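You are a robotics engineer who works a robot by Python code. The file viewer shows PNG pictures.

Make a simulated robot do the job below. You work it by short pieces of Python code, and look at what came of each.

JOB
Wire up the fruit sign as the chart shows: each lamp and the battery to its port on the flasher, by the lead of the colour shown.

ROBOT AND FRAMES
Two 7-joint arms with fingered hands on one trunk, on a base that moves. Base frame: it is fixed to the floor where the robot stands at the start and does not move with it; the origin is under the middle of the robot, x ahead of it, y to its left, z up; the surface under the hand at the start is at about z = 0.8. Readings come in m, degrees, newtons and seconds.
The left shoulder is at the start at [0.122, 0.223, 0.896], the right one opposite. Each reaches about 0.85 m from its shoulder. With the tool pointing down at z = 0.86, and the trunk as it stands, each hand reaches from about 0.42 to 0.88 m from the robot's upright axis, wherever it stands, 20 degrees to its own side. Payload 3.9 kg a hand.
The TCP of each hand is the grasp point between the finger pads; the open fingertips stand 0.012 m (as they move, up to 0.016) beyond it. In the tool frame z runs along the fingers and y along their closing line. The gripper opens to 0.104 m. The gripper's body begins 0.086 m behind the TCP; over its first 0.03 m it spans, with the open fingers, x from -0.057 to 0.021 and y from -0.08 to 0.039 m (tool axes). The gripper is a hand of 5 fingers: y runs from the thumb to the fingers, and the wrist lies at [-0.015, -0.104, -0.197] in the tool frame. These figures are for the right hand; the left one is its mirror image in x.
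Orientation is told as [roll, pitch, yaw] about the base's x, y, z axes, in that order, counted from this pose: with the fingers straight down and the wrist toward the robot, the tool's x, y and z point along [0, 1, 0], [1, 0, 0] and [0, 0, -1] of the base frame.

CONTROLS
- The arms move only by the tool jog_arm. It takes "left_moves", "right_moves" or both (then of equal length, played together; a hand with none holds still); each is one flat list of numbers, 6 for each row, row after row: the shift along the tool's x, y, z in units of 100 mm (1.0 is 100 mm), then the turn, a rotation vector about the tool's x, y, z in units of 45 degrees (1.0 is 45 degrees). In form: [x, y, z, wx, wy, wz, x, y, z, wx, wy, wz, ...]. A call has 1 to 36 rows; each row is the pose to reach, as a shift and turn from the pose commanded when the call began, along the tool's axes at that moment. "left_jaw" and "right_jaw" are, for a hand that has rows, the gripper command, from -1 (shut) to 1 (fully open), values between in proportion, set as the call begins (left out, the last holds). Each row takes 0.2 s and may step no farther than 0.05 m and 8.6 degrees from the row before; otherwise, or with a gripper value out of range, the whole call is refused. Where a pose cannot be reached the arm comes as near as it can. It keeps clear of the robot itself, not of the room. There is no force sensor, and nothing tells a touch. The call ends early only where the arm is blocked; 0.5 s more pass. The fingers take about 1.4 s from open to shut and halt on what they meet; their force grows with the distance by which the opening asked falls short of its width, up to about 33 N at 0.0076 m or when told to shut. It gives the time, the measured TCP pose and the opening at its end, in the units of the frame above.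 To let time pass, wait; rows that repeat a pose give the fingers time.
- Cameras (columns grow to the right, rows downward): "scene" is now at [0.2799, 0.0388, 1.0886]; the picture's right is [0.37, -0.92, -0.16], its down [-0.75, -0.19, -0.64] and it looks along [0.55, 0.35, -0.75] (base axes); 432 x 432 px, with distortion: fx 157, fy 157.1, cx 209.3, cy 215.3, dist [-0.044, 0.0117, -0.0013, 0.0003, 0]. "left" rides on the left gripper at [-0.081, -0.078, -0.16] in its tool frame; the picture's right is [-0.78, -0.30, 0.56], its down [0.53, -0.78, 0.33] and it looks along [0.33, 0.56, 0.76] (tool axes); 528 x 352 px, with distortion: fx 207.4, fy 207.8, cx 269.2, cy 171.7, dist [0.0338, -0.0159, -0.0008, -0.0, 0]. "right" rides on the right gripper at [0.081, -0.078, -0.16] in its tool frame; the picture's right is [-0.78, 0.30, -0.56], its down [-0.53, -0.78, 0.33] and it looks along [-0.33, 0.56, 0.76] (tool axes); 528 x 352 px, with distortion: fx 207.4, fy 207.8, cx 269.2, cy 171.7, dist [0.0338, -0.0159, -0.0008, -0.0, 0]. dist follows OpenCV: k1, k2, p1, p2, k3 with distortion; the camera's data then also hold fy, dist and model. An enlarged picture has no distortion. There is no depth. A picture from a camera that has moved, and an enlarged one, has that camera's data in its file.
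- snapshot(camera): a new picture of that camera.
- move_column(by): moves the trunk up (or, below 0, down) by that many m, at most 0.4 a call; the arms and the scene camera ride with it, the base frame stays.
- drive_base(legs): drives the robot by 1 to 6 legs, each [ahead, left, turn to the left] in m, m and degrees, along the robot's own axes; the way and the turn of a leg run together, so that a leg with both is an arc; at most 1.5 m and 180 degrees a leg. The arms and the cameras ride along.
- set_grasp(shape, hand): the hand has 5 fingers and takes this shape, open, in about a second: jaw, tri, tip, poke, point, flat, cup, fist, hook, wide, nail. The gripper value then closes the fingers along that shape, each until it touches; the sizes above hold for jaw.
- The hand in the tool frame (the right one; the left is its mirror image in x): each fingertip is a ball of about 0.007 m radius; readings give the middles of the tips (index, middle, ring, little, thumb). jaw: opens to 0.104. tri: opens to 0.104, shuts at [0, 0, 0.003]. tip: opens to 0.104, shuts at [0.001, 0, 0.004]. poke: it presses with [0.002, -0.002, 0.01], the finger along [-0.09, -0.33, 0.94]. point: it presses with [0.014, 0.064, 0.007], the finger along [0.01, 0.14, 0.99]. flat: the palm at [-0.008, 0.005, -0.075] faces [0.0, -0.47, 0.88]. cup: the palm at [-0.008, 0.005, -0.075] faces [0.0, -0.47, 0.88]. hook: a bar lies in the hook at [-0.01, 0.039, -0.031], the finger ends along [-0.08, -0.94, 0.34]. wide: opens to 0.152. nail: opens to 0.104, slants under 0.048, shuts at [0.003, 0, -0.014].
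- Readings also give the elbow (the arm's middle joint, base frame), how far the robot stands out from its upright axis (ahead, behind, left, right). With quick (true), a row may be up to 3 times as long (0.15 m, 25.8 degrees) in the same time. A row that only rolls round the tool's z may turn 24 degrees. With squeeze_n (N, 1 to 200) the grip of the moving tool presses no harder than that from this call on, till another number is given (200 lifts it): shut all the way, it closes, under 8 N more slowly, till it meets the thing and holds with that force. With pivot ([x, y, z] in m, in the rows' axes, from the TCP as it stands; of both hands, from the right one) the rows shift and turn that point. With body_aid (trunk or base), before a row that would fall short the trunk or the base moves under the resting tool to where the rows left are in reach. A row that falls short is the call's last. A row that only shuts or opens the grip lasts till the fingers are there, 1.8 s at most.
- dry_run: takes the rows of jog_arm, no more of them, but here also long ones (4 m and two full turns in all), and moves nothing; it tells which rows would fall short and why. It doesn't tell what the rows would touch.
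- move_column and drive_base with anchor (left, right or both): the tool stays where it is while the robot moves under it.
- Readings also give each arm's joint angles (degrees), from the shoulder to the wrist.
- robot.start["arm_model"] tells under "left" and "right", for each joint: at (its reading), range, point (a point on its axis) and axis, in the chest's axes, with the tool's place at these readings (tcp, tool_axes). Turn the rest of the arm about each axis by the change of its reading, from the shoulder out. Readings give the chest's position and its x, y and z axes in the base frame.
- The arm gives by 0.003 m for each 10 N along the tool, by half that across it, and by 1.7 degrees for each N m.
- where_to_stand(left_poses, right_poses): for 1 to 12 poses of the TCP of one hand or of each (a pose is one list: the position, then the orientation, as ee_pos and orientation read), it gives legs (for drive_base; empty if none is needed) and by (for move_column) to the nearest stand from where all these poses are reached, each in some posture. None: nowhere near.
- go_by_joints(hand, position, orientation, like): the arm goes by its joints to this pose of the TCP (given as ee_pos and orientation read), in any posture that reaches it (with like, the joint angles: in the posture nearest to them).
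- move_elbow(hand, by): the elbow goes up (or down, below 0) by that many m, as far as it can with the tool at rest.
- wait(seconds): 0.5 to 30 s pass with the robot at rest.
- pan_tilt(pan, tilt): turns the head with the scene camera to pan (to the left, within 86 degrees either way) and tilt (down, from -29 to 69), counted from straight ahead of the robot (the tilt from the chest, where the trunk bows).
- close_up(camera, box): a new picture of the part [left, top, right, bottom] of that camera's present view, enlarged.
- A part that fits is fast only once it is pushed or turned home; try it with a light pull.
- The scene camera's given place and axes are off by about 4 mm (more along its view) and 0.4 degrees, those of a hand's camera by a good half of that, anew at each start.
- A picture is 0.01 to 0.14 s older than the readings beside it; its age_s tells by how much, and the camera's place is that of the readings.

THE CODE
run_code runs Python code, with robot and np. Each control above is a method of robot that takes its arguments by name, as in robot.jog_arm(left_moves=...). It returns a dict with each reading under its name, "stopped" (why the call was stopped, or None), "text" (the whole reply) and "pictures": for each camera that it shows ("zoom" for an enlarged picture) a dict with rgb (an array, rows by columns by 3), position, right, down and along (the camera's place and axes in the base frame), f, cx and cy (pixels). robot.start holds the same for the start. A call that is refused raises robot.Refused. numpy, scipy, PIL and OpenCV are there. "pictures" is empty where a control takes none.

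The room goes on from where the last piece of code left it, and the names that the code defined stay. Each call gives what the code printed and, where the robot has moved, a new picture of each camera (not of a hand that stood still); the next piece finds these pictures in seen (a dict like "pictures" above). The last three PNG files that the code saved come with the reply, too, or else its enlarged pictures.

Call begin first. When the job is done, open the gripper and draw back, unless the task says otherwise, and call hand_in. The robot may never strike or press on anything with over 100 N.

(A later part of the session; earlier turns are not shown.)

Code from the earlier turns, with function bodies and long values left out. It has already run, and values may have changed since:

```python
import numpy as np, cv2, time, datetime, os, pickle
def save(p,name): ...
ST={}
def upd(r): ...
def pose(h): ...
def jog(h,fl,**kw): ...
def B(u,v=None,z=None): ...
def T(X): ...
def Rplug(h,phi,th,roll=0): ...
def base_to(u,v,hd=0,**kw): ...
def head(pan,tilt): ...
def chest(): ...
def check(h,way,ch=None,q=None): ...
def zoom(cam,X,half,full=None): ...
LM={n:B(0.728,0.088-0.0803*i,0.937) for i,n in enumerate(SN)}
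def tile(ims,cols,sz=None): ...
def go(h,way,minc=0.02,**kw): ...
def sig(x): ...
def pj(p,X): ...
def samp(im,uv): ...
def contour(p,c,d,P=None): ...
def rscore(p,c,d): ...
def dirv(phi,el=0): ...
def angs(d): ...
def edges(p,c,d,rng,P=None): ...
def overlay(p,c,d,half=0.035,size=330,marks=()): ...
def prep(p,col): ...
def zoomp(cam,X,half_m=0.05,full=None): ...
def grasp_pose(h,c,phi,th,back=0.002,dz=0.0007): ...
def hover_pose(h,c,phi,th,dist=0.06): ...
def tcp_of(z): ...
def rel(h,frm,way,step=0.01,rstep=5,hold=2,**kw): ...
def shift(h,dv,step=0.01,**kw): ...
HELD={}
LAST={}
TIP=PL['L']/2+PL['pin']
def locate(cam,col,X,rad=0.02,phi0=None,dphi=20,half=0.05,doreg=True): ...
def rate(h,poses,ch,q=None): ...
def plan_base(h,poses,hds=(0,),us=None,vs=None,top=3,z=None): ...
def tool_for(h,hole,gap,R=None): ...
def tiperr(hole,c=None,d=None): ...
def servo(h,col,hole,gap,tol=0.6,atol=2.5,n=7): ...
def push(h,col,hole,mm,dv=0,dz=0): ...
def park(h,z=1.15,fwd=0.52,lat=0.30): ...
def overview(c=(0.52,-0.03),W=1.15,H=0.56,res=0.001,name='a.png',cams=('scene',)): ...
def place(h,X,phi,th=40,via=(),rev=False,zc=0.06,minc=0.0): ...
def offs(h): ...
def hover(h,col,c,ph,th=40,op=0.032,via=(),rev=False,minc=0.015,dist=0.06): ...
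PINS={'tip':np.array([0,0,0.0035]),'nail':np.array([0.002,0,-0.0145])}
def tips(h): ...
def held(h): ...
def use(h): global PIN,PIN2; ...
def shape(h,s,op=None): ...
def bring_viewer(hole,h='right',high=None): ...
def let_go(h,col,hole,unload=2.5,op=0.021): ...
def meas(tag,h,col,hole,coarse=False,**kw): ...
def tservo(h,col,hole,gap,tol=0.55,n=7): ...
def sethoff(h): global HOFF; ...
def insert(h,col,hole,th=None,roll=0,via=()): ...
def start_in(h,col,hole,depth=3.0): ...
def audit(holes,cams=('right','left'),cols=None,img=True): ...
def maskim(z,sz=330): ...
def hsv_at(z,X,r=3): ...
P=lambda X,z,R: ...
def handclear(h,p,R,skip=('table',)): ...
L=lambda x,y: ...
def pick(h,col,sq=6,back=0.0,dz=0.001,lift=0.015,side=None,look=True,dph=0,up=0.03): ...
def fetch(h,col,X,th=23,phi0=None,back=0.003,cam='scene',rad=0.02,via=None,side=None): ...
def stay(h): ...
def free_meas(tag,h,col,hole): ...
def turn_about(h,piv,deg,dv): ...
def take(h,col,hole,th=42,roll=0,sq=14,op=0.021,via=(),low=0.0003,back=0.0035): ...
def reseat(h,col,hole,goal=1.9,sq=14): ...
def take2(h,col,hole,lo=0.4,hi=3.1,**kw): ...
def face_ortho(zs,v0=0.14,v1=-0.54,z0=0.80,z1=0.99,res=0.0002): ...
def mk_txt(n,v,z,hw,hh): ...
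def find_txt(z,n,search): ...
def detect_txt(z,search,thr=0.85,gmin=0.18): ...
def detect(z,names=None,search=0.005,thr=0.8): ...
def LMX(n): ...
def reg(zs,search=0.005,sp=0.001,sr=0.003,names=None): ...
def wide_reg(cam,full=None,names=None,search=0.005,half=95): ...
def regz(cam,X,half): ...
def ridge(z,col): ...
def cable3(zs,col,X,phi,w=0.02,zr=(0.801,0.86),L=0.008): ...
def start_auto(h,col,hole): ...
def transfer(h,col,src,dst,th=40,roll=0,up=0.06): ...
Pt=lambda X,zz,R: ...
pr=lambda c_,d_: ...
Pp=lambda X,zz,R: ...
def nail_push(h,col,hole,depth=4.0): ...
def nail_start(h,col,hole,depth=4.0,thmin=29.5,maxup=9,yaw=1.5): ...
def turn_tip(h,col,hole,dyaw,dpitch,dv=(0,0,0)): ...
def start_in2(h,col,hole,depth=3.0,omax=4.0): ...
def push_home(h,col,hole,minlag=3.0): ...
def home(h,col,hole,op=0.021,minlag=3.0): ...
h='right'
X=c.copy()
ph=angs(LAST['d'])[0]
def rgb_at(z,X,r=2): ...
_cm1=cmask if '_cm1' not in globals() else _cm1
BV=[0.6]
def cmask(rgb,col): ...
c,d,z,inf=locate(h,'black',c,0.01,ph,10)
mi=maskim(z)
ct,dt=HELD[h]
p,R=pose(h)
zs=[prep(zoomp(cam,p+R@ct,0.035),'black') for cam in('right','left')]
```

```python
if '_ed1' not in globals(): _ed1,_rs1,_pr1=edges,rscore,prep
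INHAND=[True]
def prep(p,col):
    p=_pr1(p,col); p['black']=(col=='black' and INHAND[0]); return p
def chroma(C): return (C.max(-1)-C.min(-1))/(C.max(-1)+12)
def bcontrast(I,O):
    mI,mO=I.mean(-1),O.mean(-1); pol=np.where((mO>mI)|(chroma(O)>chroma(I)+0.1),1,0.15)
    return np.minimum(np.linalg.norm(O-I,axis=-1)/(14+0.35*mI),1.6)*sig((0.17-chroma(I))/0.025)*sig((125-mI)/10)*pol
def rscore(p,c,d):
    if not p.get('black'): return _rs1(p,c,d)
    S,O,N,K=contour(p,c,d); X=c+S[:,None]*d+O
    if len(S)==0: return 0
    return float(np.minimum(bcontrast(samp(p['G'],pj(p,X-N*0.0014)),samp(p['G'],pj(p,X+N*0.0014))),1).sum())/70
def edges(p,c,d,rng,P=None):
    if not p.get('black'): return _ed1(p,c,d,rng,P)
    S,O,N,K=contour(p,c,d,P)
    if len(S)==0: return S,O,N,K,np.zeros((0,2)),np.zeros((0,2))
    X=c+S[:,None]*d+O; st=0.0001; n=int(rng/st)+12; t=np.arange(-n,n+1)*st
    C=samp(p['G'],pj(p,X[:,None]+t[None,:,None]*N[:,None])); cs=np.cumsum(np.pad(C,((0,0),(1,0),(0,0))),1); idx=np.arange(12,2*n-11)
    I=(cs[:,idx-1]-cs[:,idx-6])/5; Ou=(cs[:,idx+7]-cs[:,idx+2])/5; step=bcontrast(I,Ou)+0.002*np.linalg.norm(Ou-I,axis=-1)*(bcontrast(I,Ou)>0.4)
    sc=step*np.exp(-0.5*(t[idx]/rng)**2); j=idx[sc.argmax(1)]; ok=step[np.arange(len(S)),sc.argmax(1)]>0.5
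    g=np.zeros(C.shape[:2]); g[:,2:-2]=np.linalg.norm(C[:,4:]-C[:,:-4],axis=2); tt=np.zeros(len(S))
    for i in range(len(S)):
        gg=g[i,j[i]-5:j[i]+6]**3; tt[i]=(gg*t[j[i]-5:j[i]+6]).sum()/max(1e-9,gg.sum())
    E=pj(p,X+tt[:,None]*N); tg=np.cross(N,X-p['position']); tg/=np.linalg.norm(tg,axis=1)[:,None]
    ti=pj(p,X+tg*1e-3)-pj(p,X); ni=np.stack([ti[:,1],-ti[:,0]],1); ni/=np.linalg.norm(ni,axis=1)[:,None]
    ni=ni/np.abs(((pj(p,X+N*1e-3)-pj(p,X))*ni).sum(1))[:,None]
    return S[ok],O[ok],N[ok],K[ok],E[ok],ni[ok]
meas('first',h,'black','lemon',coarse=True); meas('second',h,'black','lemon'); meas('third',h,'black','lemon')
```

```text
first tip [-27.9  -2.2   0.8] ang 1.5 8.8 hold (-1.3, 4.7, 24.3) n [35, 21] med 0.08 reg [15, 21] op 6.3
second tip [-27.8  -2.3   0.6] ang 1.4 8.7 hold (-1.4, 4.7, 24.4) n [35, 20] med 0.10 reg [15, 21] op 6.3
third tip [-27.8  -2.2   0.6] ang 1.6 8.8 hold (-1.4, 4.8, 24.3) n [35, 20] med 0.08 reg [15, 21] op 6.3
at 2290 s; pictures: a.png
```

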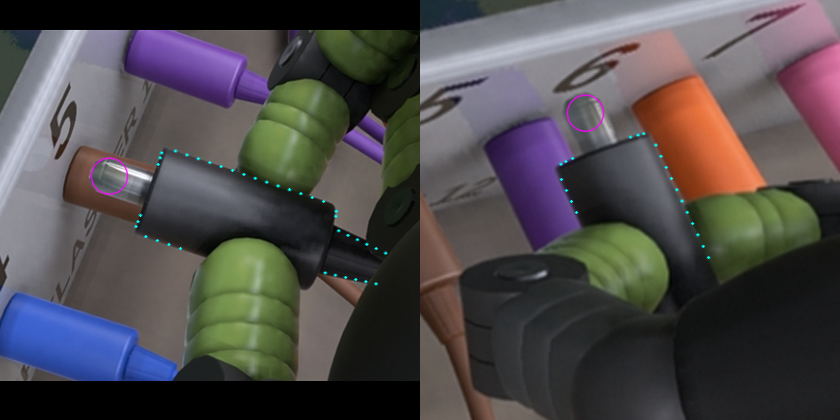

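```python
r=start_auto(h,'black','lemon'); print(r)
```

```text
lean 28.5 camera gap at start 0.0372
near tip [-7.4  1.   0.7] ang 1.8 6.2 hold (-1.7, 4.7, 22.3) n [34, 16] med 0.07 reg [8, 18] op 6.3
servo tip [-1.8 -0.5 -0.3] ang 1.3 4.7 hold (-1.6, 4.7, 23.9) n [33, 15] med 0.08 reg [8, 18] op 6.3
push 1.4 tip [-1.5  0.6 -0.5] ang 2.4 3.8 hold (-1.9, 4.5, 24.8) n [34, 12] med 0.08 reg [8, 19] op 6.3
push 0.0 tip [-0.5  0.1  0.4] ang 3.2 5.2 hold (-1.6, 4.2, 23.3) n [34, 13] med 0.09 reg [6, 19] op 6.3
push 1.4 tip [-0.1 -0.5 -0.6] ang 2.2 4.3 hold (-2.1, 4.1, 24.2) n [34, 13] med 0.07 reg [6, 19] op 6.3
push 0.0 tip [-0.1 -0.3 -0.4] ang 1.8 4.3 hold (-2.1, 4.2, 24.2) n [34, 12] med 0.07 reg [6, 19] op 6.5
push 1.4 tip [1.  0.6 0.9] ang 3.1 5.6 hold (-1.3, 3.7, 23.0) n [32, 13] med 0.09 reg [3, 19] op 6.5
push 1.7 tip [1.7 0.8 1.2] ang 3.4 5.7 hold (-1.1, 3.5, 22.8) n [33, 12] med 0.09 reg [3, 19] op 6.5
push 1.7 tip [2.9 0.1 0.5] ang 2.6 5.0 hold (-0.3, 3.4, 23.5) n [32, 10] med 0.11 reg [2, 19] op 6.8
push 1.7 tip [3.2 0.9 1.2] ang 2.4 2.2 hold (0.7, 2.8, 26.3) n [32, 13] med 0.10 reg [3, 19] op 6.9
push 1.7 tip [4.5 1.5 1.8] ang 2.8 1.8 hold (0.2, 2.9, 26.6) n [32, 13] med 0.12 reg [1, 19] op 7.1
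camera gap 0.0232
True
at 2298 s; pictures: scene, right, a.png
```

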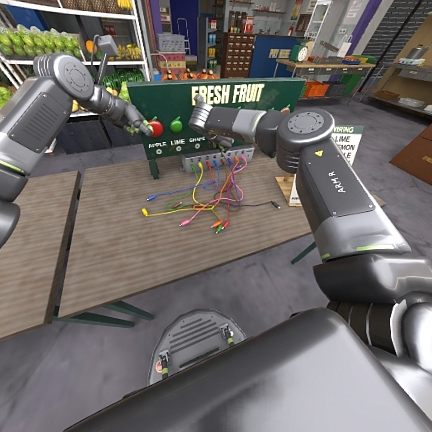

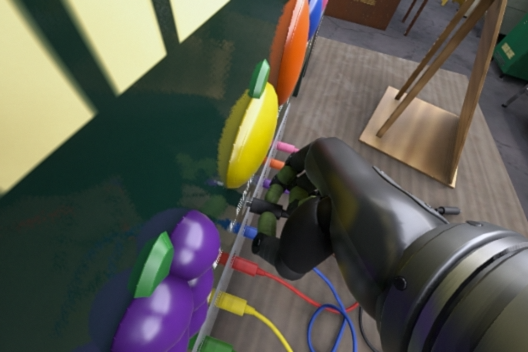

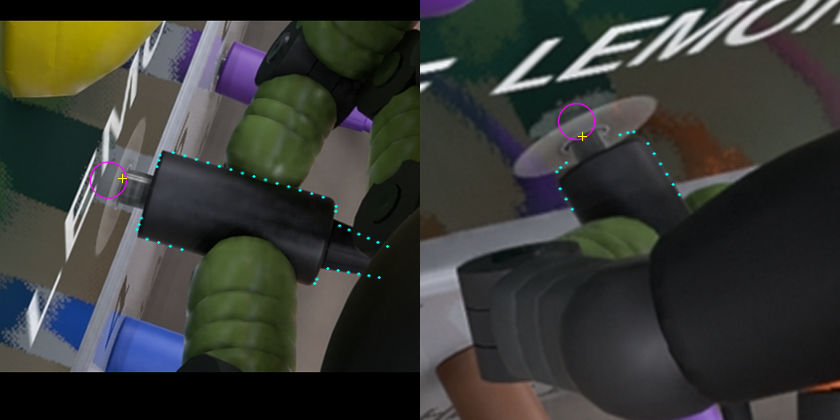

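```python
e=let_go(h,'black','lemon',unload=2.0,op=0.024); print(e); assert e[0]>2.5
print(take2(h,'black','lemon',lo=0.0,hi=2.2,low=0.0003))
tp=tool_for(h,'p9',-0.009,Rplug(h,0,40)); print(check(h,[(tp[0]+B(-0.04,0,0.06),tp[1]),tp]),rate(h,[tp],chest()))
```

```text
seat lemon black tip [4.2 0.1 0.4] ang 1.3 4.3 {'n': [50, 18], 'med': 0.064, 'sc': [0.62, 0.26]}
[4.1735 0.1172 0.3896]
seat lemon black tip [ 4.3 -0.2  0.2] ang 0.9 4.5 {'n': [44, 43], 'med': 0.076, 'sc': [0.63, 0.61]}
regrasp err [ 0.5869  0.8691 -0.9807] 11
regrasp err [-0.0437  1.2656  0.0436]
held tip [4.2 0.3 0.3] ang 3.1 5.0 hold (0.4, 3.3, 36.8) n [28, 9] med 0.09 reg [13, 22] op 11.0
(0.4, 3.3, 36.8)
((0.003, 'cam', 'lamps'), np.float64(0.0), 29, array([  98.,   38., -113.,   49., -128.,   60.,  -43.])) (np.float64(17.392872640802675), (0.076, 'fore', 'lamps'), [array([  97.,   38., -110.,   49., -130.,   61.,  -43.])])
at 2318 s; pictures: scene, right, left, a.png
```

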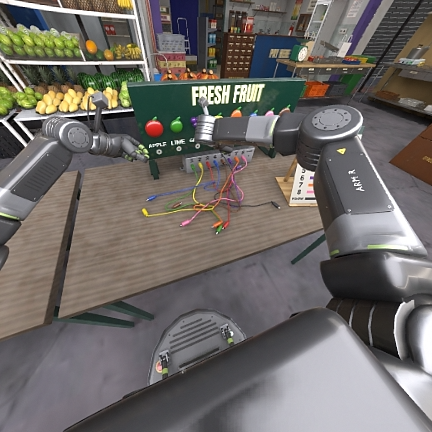

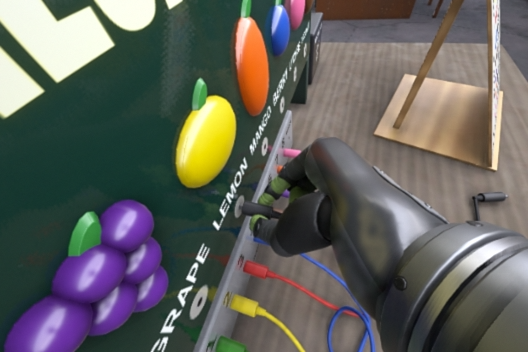

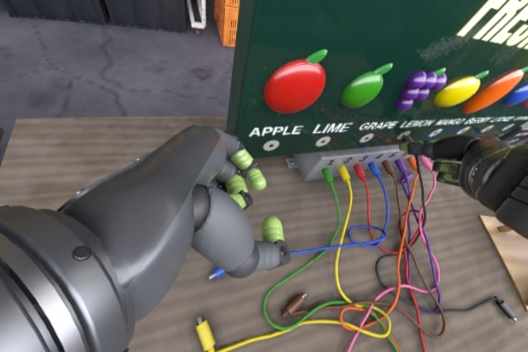

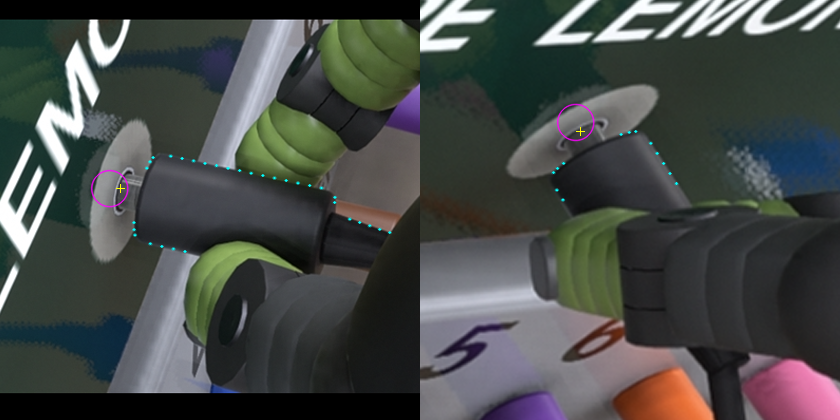

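```python
def start_in(h,col,hole,depth=3.0):
    assert servo(h,col,hole,0.007,tol=1.5,n=3,atol=3.5) and tservo(h,col,hole,0.0015,tol=0.75), 'servo'
    return start_in2(h,col,hole,depth)
print(transfer(h,'black','lemon','p9'))
```

```text
out tip [-18.    1.    2.9] ang 1.9 4.6 hold (0.9, 3.3, 37.3) n [31, 13] med 0.07 reg [17, 18] op 11.1
first tip [-12.9  -1.3   2.1] ang 0.5 2.1 hold (0.9, 3.9, 35.1) n [31, 12] med 0.06 reg [10, 16] op 10.9
second tip [-12.9  -1.3   2.2] ang 0.5 2.1 hold (1.0, 3.9, 35.1) n [31, 12] med 0.06 reg [10, 16] op 10.9
servo tip [-7.  -0.1 -0. ] ang 0.5 2.3 hold (0.7, 4.0, 34.9) n [31, 13] med 0.06 reg [9, 17] op 10.9
servo tip [-1.2  0.2 -0.5] ang 0.4 2.2 hold (0.8, 4.0, 35.0) n [31, 13] med 0.06 reg [10, 17] op 10.9
push 1.4 tip [-0.6  0.6  0.8] ang 1.7 3.5 hold (1.0, 3.8, 33.6) n [30, 13] med 0.06 reg [8, 16] op 10.9
push 0.0 tip [-0.6  0.6  0.7] ang 2.6 4.8 hold (1.0, 3.6, 32.3) n [30, 14] med 0.06 reg [8, 16] op 10.9
push 0.0 tip [-0.6  0.5  0.6] ang 3.7 6.2 hold (1.0, 3.6, 30.9) n [31, 14] med 0.07 reg [8, 16] op 10.9
push 0.0 tip [-0.6  0.5  0.6] ang 3.7 6.3 hold (1.0, 3.6, 30.8) n [31, 15] med 0.07 reg [8, 16] op 10.9
push 1.4 tip [-0.1  0.5  0.5] ang 5.7 7.1 hold (0.9, 3.2, 30.0) n [32, 14] med 0.07 reg [8, 16] op 10.9
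stalled, lag 1.7237661199282535
Traceback (most recent call last):
  File "code228", line 4, in <module>
    print(transfer(h,'black','lemon','p9'))
          ~~~~~~~~^^^^^^^^^^^^^^^^^^^^^^^^
  File "code196", line 4, in transfer
    return insert(h,col,dst,th=th,roll=roll)
  File "code108", line 4, in insert
    assert start_in(h,col,hole),'start'
           ~~~~~~~~^^^^^^^^^^^^
AssertionError: start
at 2335 s; pictures: scene, right, left, a.png
```

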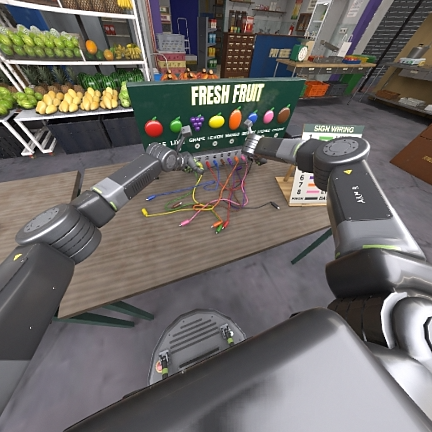

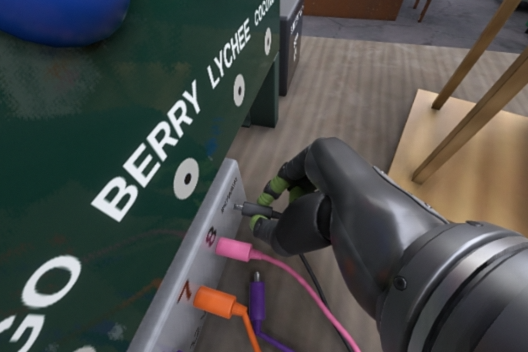

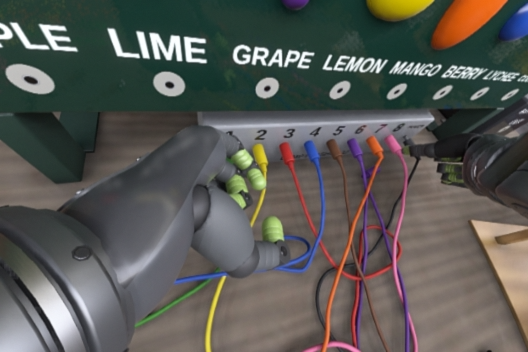

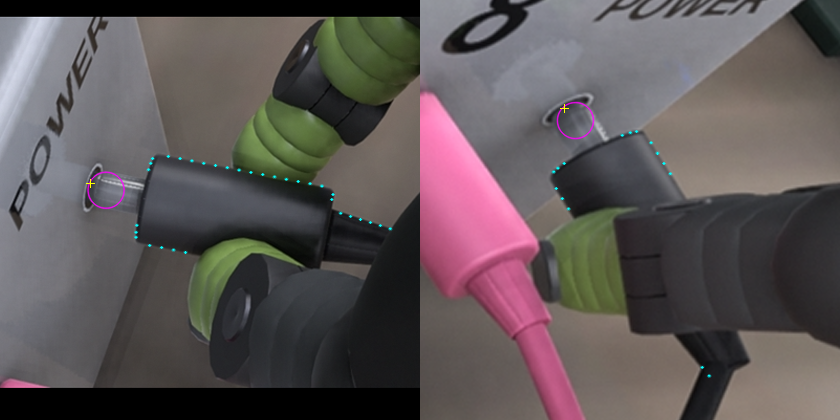

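```python
def push_in(h,col,hole,depth=3.0,omax=4.0):
    e=tiperr(hole); lag=0
    for i in range(10):
        yaw,pit=angs(LAST['d']); st=1.5
        e2=push(h,col,hole,st,np.radians(yaw)*12,np.radians(pit-1.0)*12); lag+=st-(e2[0]-e[0]); e=e2
        if e[0]>=depth: return True
        if lag>(3.5 if e[0]<0.5 else 6) or np.hypot(*angs(LAST['d']))>11 or offs(h)[0]>omax: break
    print('stalled, lag',lag); return e[0]>2.4
def start_in2(h,col,hole,depth=3.0,omax=4.0):
    e=tiperr(hole)
    for i in range(4):
        if e[0]>-0.75: break
        e=push(h,col,hole,1.0 if np.hypot(e[1],e[2])<0.9 else 0.3,-0.5*e[1],-0.5*e[2])
    return push_in(h,col,hole,depth,omax)
assert push_in(h,'black','p9'); print(home(h,'black','p9'))
```

```text
push 1.5 tip [1.1 0.5 0.7] ang 4.1 5.7 hold (1.0, 3.2, 31.4) n [31, 14] med 0.06 reg [8, 16] op 10.9
push 1.5 tip [2.1 0.6 0.8] ang 3.3 3.9 hold (0.8, 2.9, 33.1) n [30, 14] med 0.06 reg [8, 16] op 10.9
push 1.5 tip [2.9 0.6 0.8] ang 2.9 2.9 hold (0.7, 2.7, 34.0) n [31, 12] med 0.06 reg [7, 16] op 10.9
push 1.5 tip [3.2 0.6 0.7] ang 2.8 3.4 hold (0.8, 2.5, 33.5) n [30, 13] med 0.06 reg [7, 16] op 10.9
push 0.5 tip [3.7 0.6 0.8] ang 1.5 2.2 hold (1.0, 2.5, 34.7) n [29, 14] med 0.06 reg [7, 16] op 11.0
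push 2.0 tip [4.3 0.7 0.8] ang 2.4 1.0 hold (0.9, 2.2, 35.8) n [29, 14] med 0.05 reg [7, 16] op 11.1
push 2.0 tip [4.8 0.6 0.7] ang 1.3 -0.1 hold (0.8, 1.9, 36.8) n [27, 14] med 0.07 reg [7, 16] op 11.1
push 2.0 tip [8.6 0.8 0.7] ang 0.6 0.0 hold (0.9, 2.1, 36.8) n [29, 12] med 0.07 reg [7, 16] op 11.2
push 1.5 tip [8.7 0.7 0.7] ang 1.0 0.5 hold (0.8, 2.0, 36.3) n [29, 15] med 0.09 reg [7, 16] op 11.2
push 1.5 tip [8.8 0.8 0.8] ang 1.5 1.3 hold (0.7, 1.3, 35.4) n [28, 12] med 0.08 reg [7, 16] op 11.2
lag 4.0
seat p9 black tip [8.8 0.2 0.2] ang -0.4 -0.4 {'n': [47, 39], 'med': 0.056, 'sc': [0.67, 0.57]}
SEATED p9 black
True
at 2348 s; pictures: scene, right, a.png
```

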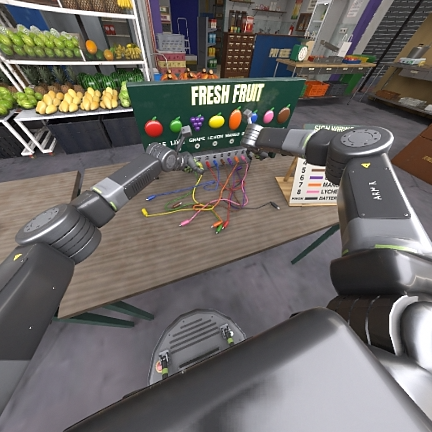

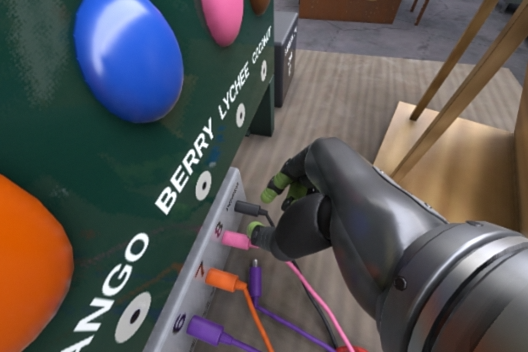

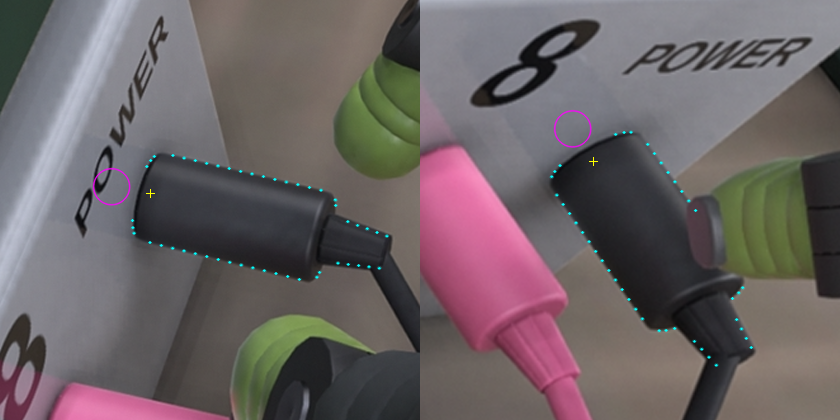

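```python
shift(h,B(-0.02,0.05,0.035),0.015); upd(robot.wait(seconds=0.5)); audit(['p4','p5','p6','p7','p8','p9'],img=False)
park('right'); park('left',z=1.17); base_to(-0.02,-0.1,0); head(0,48)
overview(c=(0.53,-0.08),W=0.80,H=0.5,res=0.0007);
```

```text
audit p4 blue depth 8.75 v 0.0 z 0.4 ang -0.1 -0.2 {'n': [18, 44], 'med': 0.083}
audit p5 brown depth 8.97 v 0.1 z 0.4 ang -0.1 0.3 {'n': [50, 46], 'med': 0.057}
audit p6 purple depth 7.66 v -0.1 z 0.4 ang -3.0 0.9 {'n': [50, 47], 'med': 0.126}
audit p7 orange depth 8.71 v 0.3 z 0.4 ang -0.6 -0.8 {'n': [47, 47], 'med': 0.088}
audit p8 pink depth 8.58 v 0.5 z 0.5 ang 1.1 -0.7 {'n': [46, 48], 'med': 0.148}
audit p9 black depth 8.87 v 0.5 z 0.5 ang -0.8 -0.9 {'n': [44, 47], 'med': 0.053}
at 2363 s; pictures: scene, right, left, a.png
```

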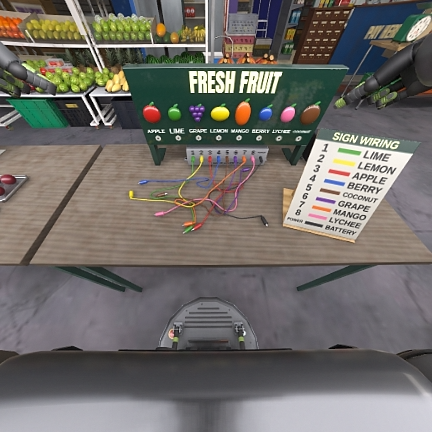

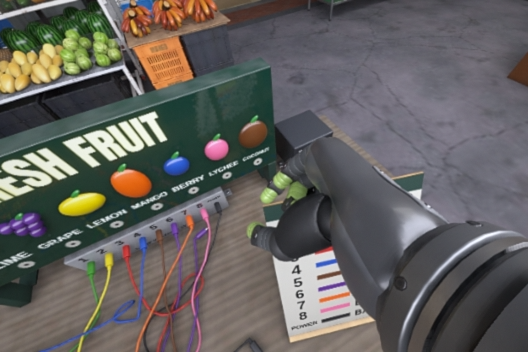

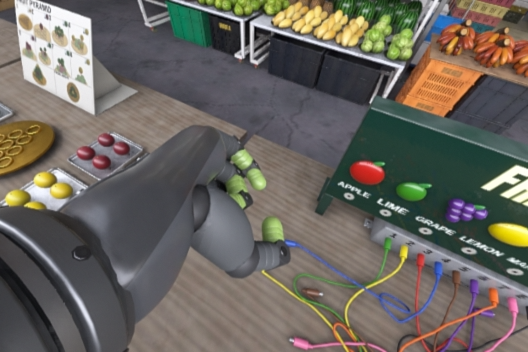

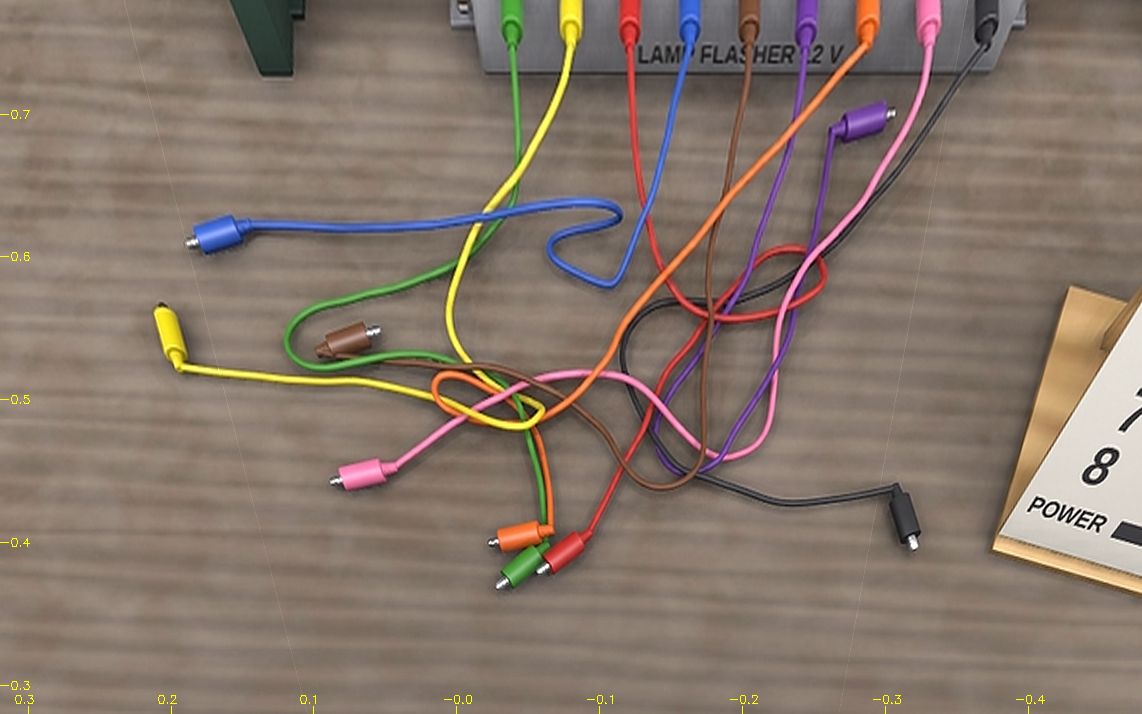

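```python
h='right'; go(h,[(B(0.47,-0.15,1.05),Rplug(h,30,25)),(B(0.47,-0.09,0.91),Rplug(h,30,20))],minc=0.01); upd(robot.wait(seconds=0.5))
z=zoomp(h,B(0.505,-0.015,0.81),0.085); save(cv2.resize(z['rgb'],None,fx=2,fy=2,interpolation=cv2.INTER_CUBIC),'a.png')
```

```text
at 2368 s; pictures: scene, right, a.png
```

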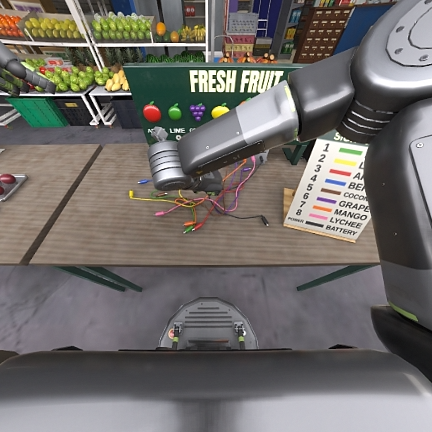

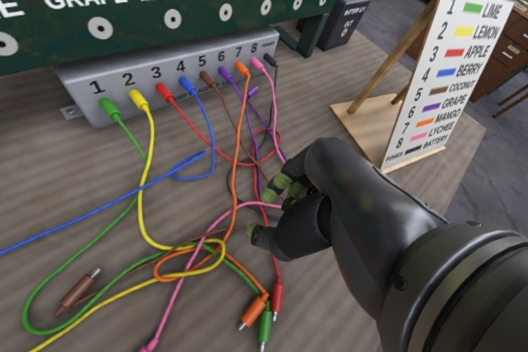

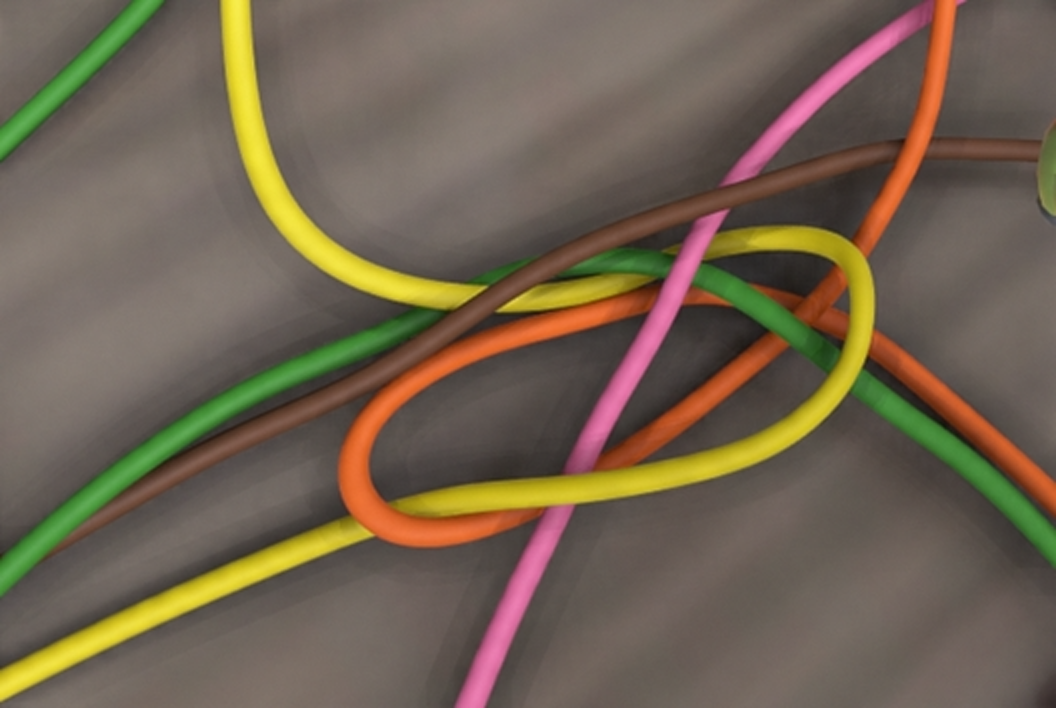

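```python
shape(h,'tip',0.012)
go(h,[(B(0.55,-0.15,0.93),Rplug(h,15,22))],minc=0.01); upd(robot.wait(seconds=0.5)); X=B(0.512,-0.06,0.815)
zr=regz(h,X,0.08); park('right'); zsc=regz('scene',X,0.08); print(T(zr['position']),T(zsc['position']))
for v,u in [(0.0,0.522),(-0.02,0.52),(-0.04,0.515),(-0.055,0.51),(-0.065,0.505),(-0.075,0.5),(-0.1,0.475)]:
    Xc,s=cable3([zr,zsc],'brown',B(u,v,0.815),90,w=0.022,zr=(0.801,0.835)); print(T(Xc),round(s,2))
for col,u,v in [('pink',0.515,-0.055),('pink',0.515,-0.07),('yellow',0.49,-0.05),('orange',0.495,-0.07)]:
    Xc,s=cable3([zr,zsc],col,B(u,v,0.815),90,w=0.022,zr=(0.801,0.835)); print(col,T(Xc),round(s,2))
save(tile([zr['rgb'],zsc['rgb']],2),'a.png')
```

```text
[ 0.5412 -0.0709  1.1157] [ 0.1161 -0.116   1.2769]
[ 0.544 -0.     0.801] 0.0
[ 0.542 -0.02   0.801] 0.0
[ 0.5095 -0.04    0.8155] 0.91
[ 0.5035 -0.055   0.8135] 0.74
[ 0.5005 -0.065   0.8135] 1.06
[ 0.497 -0.075  0.811] 0.92
[ 0.478 -0.1    0.809] 0.94
pink [ 0.508  -0.055   0.8135] 0.1
pink [ 0.5105 -0.07    0.8115] 0.97
yellow [ 0.4995 -0.05    0.8045] 0.68
orange [ 0.488  -0.07    0.8105] 0.95
at 2375 s; pictures: scene, right, a.png
```

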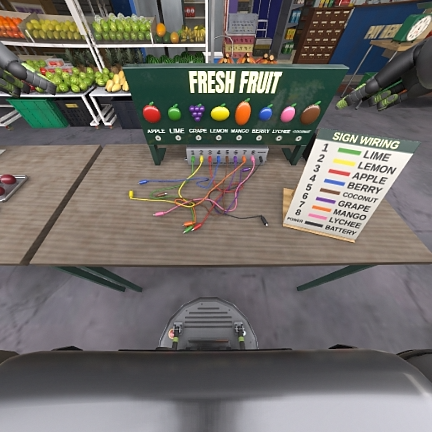

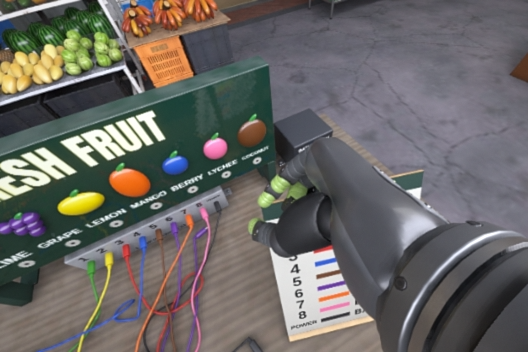

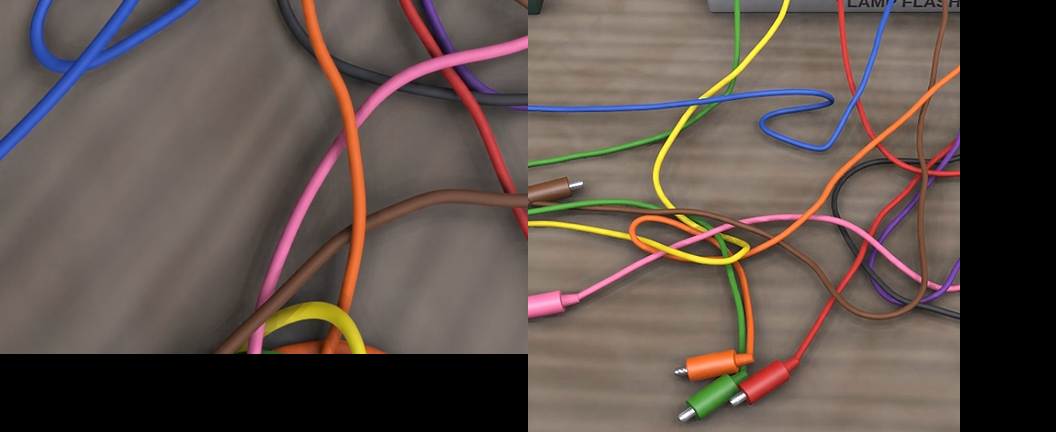

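```python
zsc=regz('scene',B(0.52,0.0,0.815),0.08)
go(h,[(B(0.53,-0.15,1.03),Rplug(h,15,25)),(B(0.55,-0.075,0.92),Rplug(h,15,22))],minc=0.01); upd(robot.wait(seconds=0.5))
zr=regz(h,B(0.52,0.0,0.815),0.07); print(T(zr['position']))
for v in (0.03,0.015,0.0,-0.012,-0.024):
    print(v,[(col,T(Xc)[[0,2]].round(4).tolist(),round(s,2)) for col in('brown','green','yellow','orange') for Xc,s in [cable3([zr,zsc],col,B(0.518,v,0.815),90,w=0.018,zr=(0.801,0.83))]])
save(tile([zr['rgb'],zsc['rgb']],2),'a.png')
```

```text
[0.5453 0.0026 1.1117]
0.03 [('brown', [0.522, 0.8085], 0.48), ('green', [0.5265, 0.811], 0.48), ('yellow', [0.5045, 0.8055], 0.82), ('orange', [0.536, 0.801], 0.0)]
0.015 [('brown', [0.5185, 0.8105], 0.66), ('green', [0.5245, 0.8115], 0.58), ('yellow', [0.5005, 0.811], 0.0), ('orange', [0.503, 0.8085], 0.46)]
0.0 [('brown', [0.515, 0.813], 0.77), ('green', [0.521, 0.8125], 0.18), ('yellow', [0.5335, 0.822], 0.97), ('orange', [0.512, 0.812], 0.93)]
-0.012 [('brown', [0.513, 0.816], 0.59), ('green', [0.536, 0.801], 0.0), ('yellow', [0.518, 0.816], 0.24), ('orange', [0.51, 0.809], 1.13)]
-0.024 [('brown', [0.5135, 0.816], 0.43), ('green', [0.516, 0.806], 0.11), ('yellow', [0.509, 0.8095], 0.46), ('orange', [0.5045, 0.8065], 0.71)]
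at 2380 s; pictures: scene, right, a.png
```

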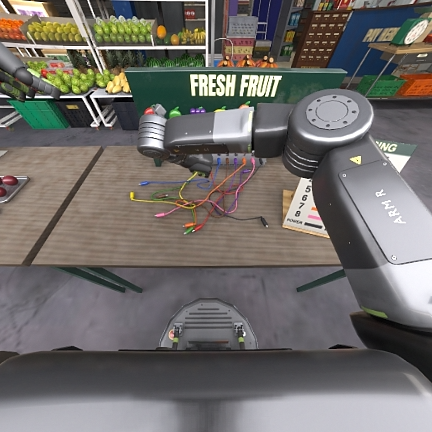

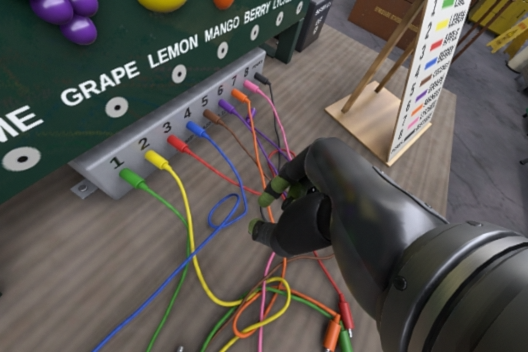

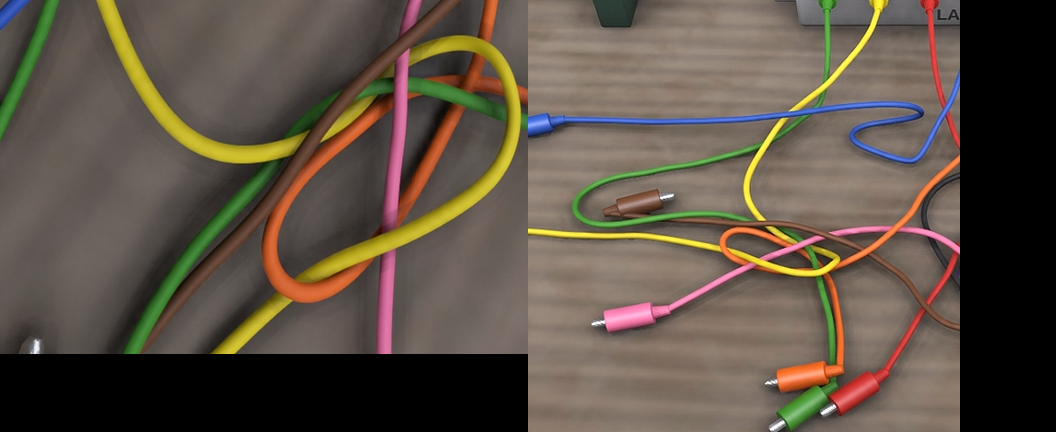

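```python
def cable_pinch(h,col,X,phi,th=25,op=0.012,via=(),below=0.001,lift=0.03):
    shape(h,'tip',op); R=Rplug(h,phi,th); G=X-[0,0,below]-R@PINS['tip']
    go(h,list(via)+[(G+[0,0,0.06],R),(G+[0,0,0.02],R)],minc=0.003); upd(robot.wait(seconds=0.5))
    z=regz(h,X,0.05); cur=tcp_of(z); rel(h,cur,[(G+[0,0,0.008],R),(G,R)],step=0.004)
    z=regz(h,X,0.045); cur=tcp_of(z); e=cur[0]-G; print('err',T(e)*1000)
    if abs(e[2])>0.0012: rel(h,cur,[(cur[0]-[0,0,e[2]*0.8],cur[1])],step=0.003)
    jog(h,[0]*6*7,jaw=-1,squeeze_n=10); shift(h,[0,0,lift],0.006); print(ST[h+'_opening'],tips(h))
    save(tile([z['rgb'],zoomp(h,X+[0,0,lift],0.07)['rgb']],2),'a.png')
cable_pinch(h,'brown',B(0.5132,-0.026,0.8163),82,via=[(B(0.52,-0.05,0.93),Rplug(h,70,25))])
```

```text
err [0.0358 0.7711 0.4979]
0.0 [ 3.  -3.1  1.7 -7.1  0.5  1.7]
at 2390 s; pictures: scene, right, a.png
```

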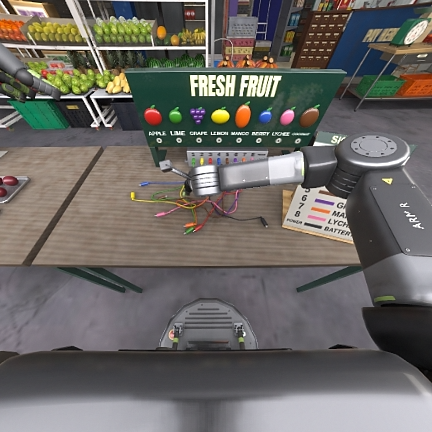

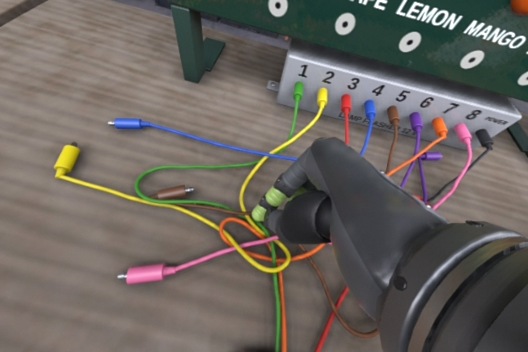

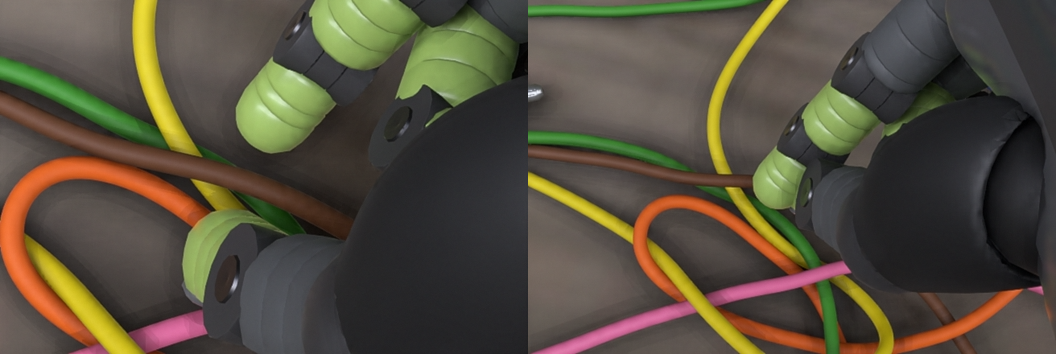

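```python
cable_pinch(h,'brown',B(0.5140,-0.026,0.8163),82,below=0.0035)
```

```text
err [-1.2856  1.0721  1.2339]
0.0 [ 7.5 -0.7  3.4 -4.5  0.8  0.7]
at 2400 s; pictures: scene, right, a.png
```

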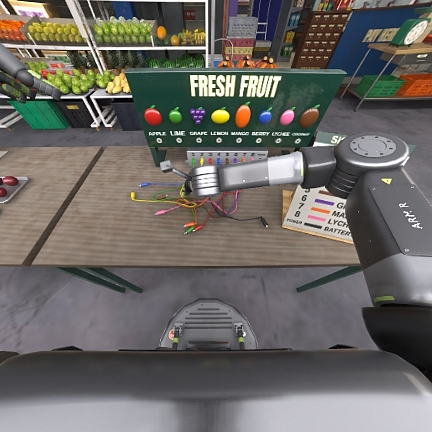

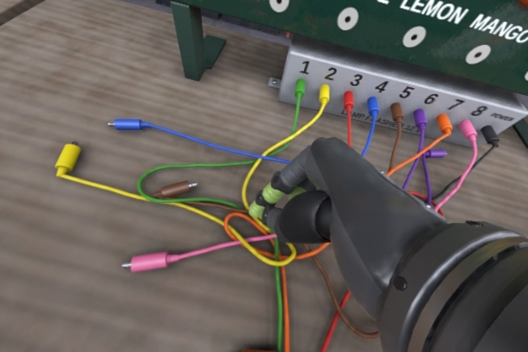

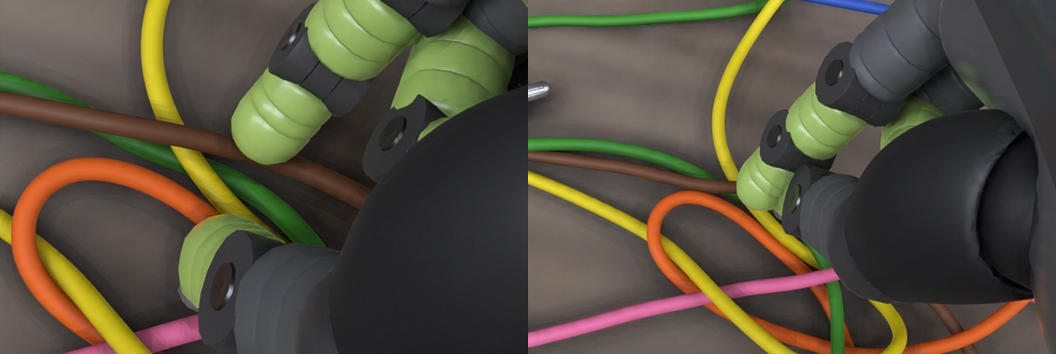

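```python
jog(h,[0]*6*5,jaw=0.014/0.052-1); shift(h,[0,0,0.04],0.012); go(h,[(B(0.50,-0.17,0.92),Rplug(h,15,22))],minc=0.01); upd(robot.wait(seconds=0.5))
X=B(0.48,-0.09,0.81); zr=regz(h,X,0.08); park('right'); zsc=regz('scene',X,0.08); print(T(zr['position']))
for v,u in [(-0.02,0.52),(-0.04,0.515),(-0.06,0.505),(-0.075,0.5),(-0.09,0.487),(-0.1,0.475),(-0.11,0.465),(-0.12,0.455),(-0.135,0.44),(-0.15,0.435)]:
    Xc,s=cable3([zr,zsc],'brown',B(u,v,0.815),90,w=0.022,zr=(0.801,0.835)); print(T(Xc),round(s,2))
save(tile([zr['rgb'],zsc['rgb']],2),'a.png')
```

```text
[ 0.4933 -0.0919  1.1065]
[ 0.542 -0.02   0.801] 0.0
[ 0.5225 -0.04    0.816 ] 0.87
[ 0.5125 -0.06    0.8145] 0.89
[ 0.503  -0.075   0.8135] 0.89
[ 0.489  -0.09    0.8115] 0.89
[ 0.4775 -0.1     0.8115] 0.9
[ 0.458 -0.11   0.812] 0.84
[ 0.443 -0.12   0.811] 0.93
[ 0.434  -0.135   0.8115] 0.81
[ 0.436 -0.15   0.811] 0.74
at 2413 s; pictures: scene, right, a.png
```

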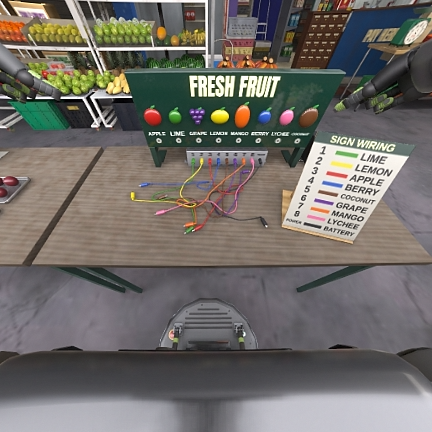

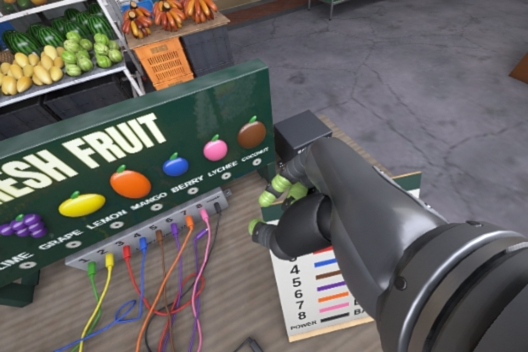

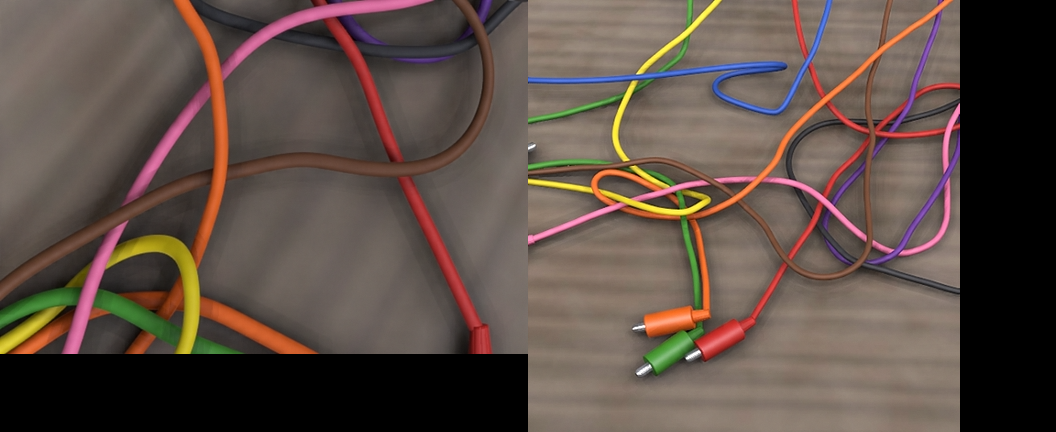

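```python
def cable_pinch(h,col,X,phi,th=25,op=0.012,via=(),below=0.0025,lift=0.03):
    shape(h,'tip',op); R=Rplug(h,phi,th); G=X-[0,0,below]-R@PINS['tip']
    go(h,list(via)+[(G+[0,0,0.06],R),(G+[0,0,0.028]-dirv(phi)*0.012,R)],minc=0.003); upd(robot.wait(seconds=0.5))
    z=regz(h,X,0.05); cur=tcp_of(z); X2,s=cable3([z],col,X,phi,w=0.008,zr=(X[2],X[2]+0.0004)); print('recentre',T(X2-X)*1000,round(s,2))
    if s>0.6: X=X2; G=X-[0,0,below]-R@PINS['tip']
    rel(h,cur,[(G+[0,0,0.018],R),(G,R)],step=0.004)
    z=regz(h,X,0.045); cur=tcp_of(z); e=cur[0]-G; print('err',T(e)*1000)
    if abs(e[2])>0.0012: rel(h,cur,[(cur[0]-[0,0,e[2]*0.8],cur[1])],step=0.003)
    jog(h,[0]*6*7,jaw=-1,squeeze_n=10); shift(h,[0,0,lift],0.006); print(ST[h+'_opening'],tips(h))
    save(tile([z['rgb'],zoomp(h,X+[0,0,lift],0.07)['rgb']],2),'a.png')
cable_pinch(h,'brown',B(0.5255,-0.028,0.816),80,via=[(B(0.52,-0.1,1.0),Rplug(h,60,25))])
```

```text
recentre [-0.9848  0.1736  0.    ] 0.88
err [ 0.1017 -0.3631 -1.2246]
0.0 [ 1.   4.7  4.4  0.5 -8.8  3.2]
at 2427 s; pictures: scene, right, a.png
```

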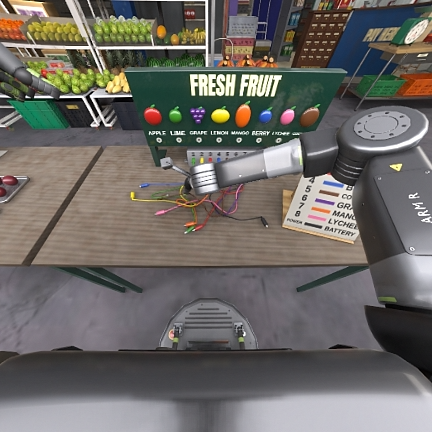

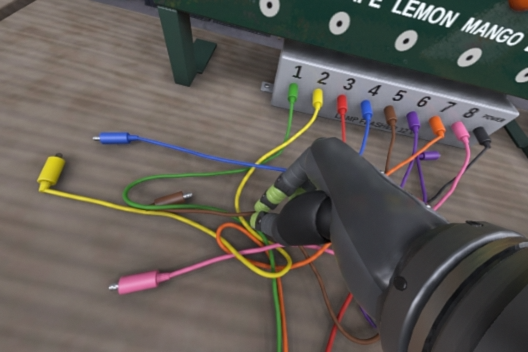

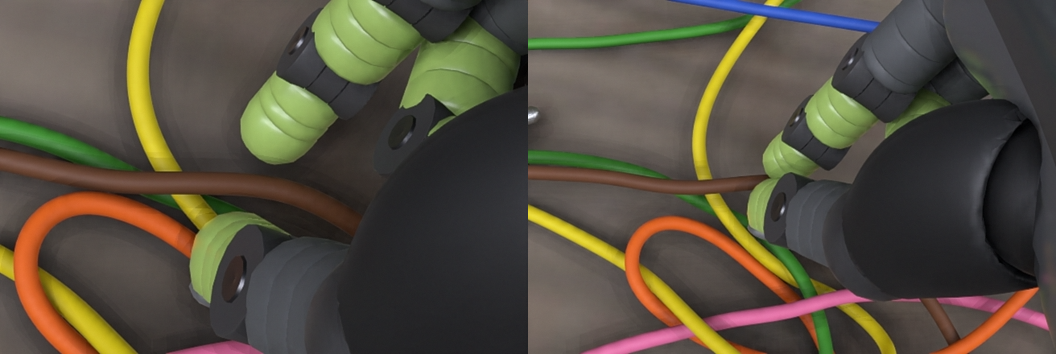

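```python
go(h,[(B(0.525,-0.08,0.87),Rplug(h,80,25)),(B(0.525,-0.13,0.93),Rplug(h,70,25)),(B(0.52,-0.17,1.0),Rplug(h,50,28))],step=0.012,minc=0.01); upd(robot.wait(seconds=1.5)); print(tips(h))
save(zoom('scene',[B(0.55,0.12,0.8),B(0.55,-0.3,1.0)],36),'a.png')
```

```text
[ 1.   4.7  4.4  0.5 -8.8  3.2]
at 2433 s; pictures: scene, right, a.png
```

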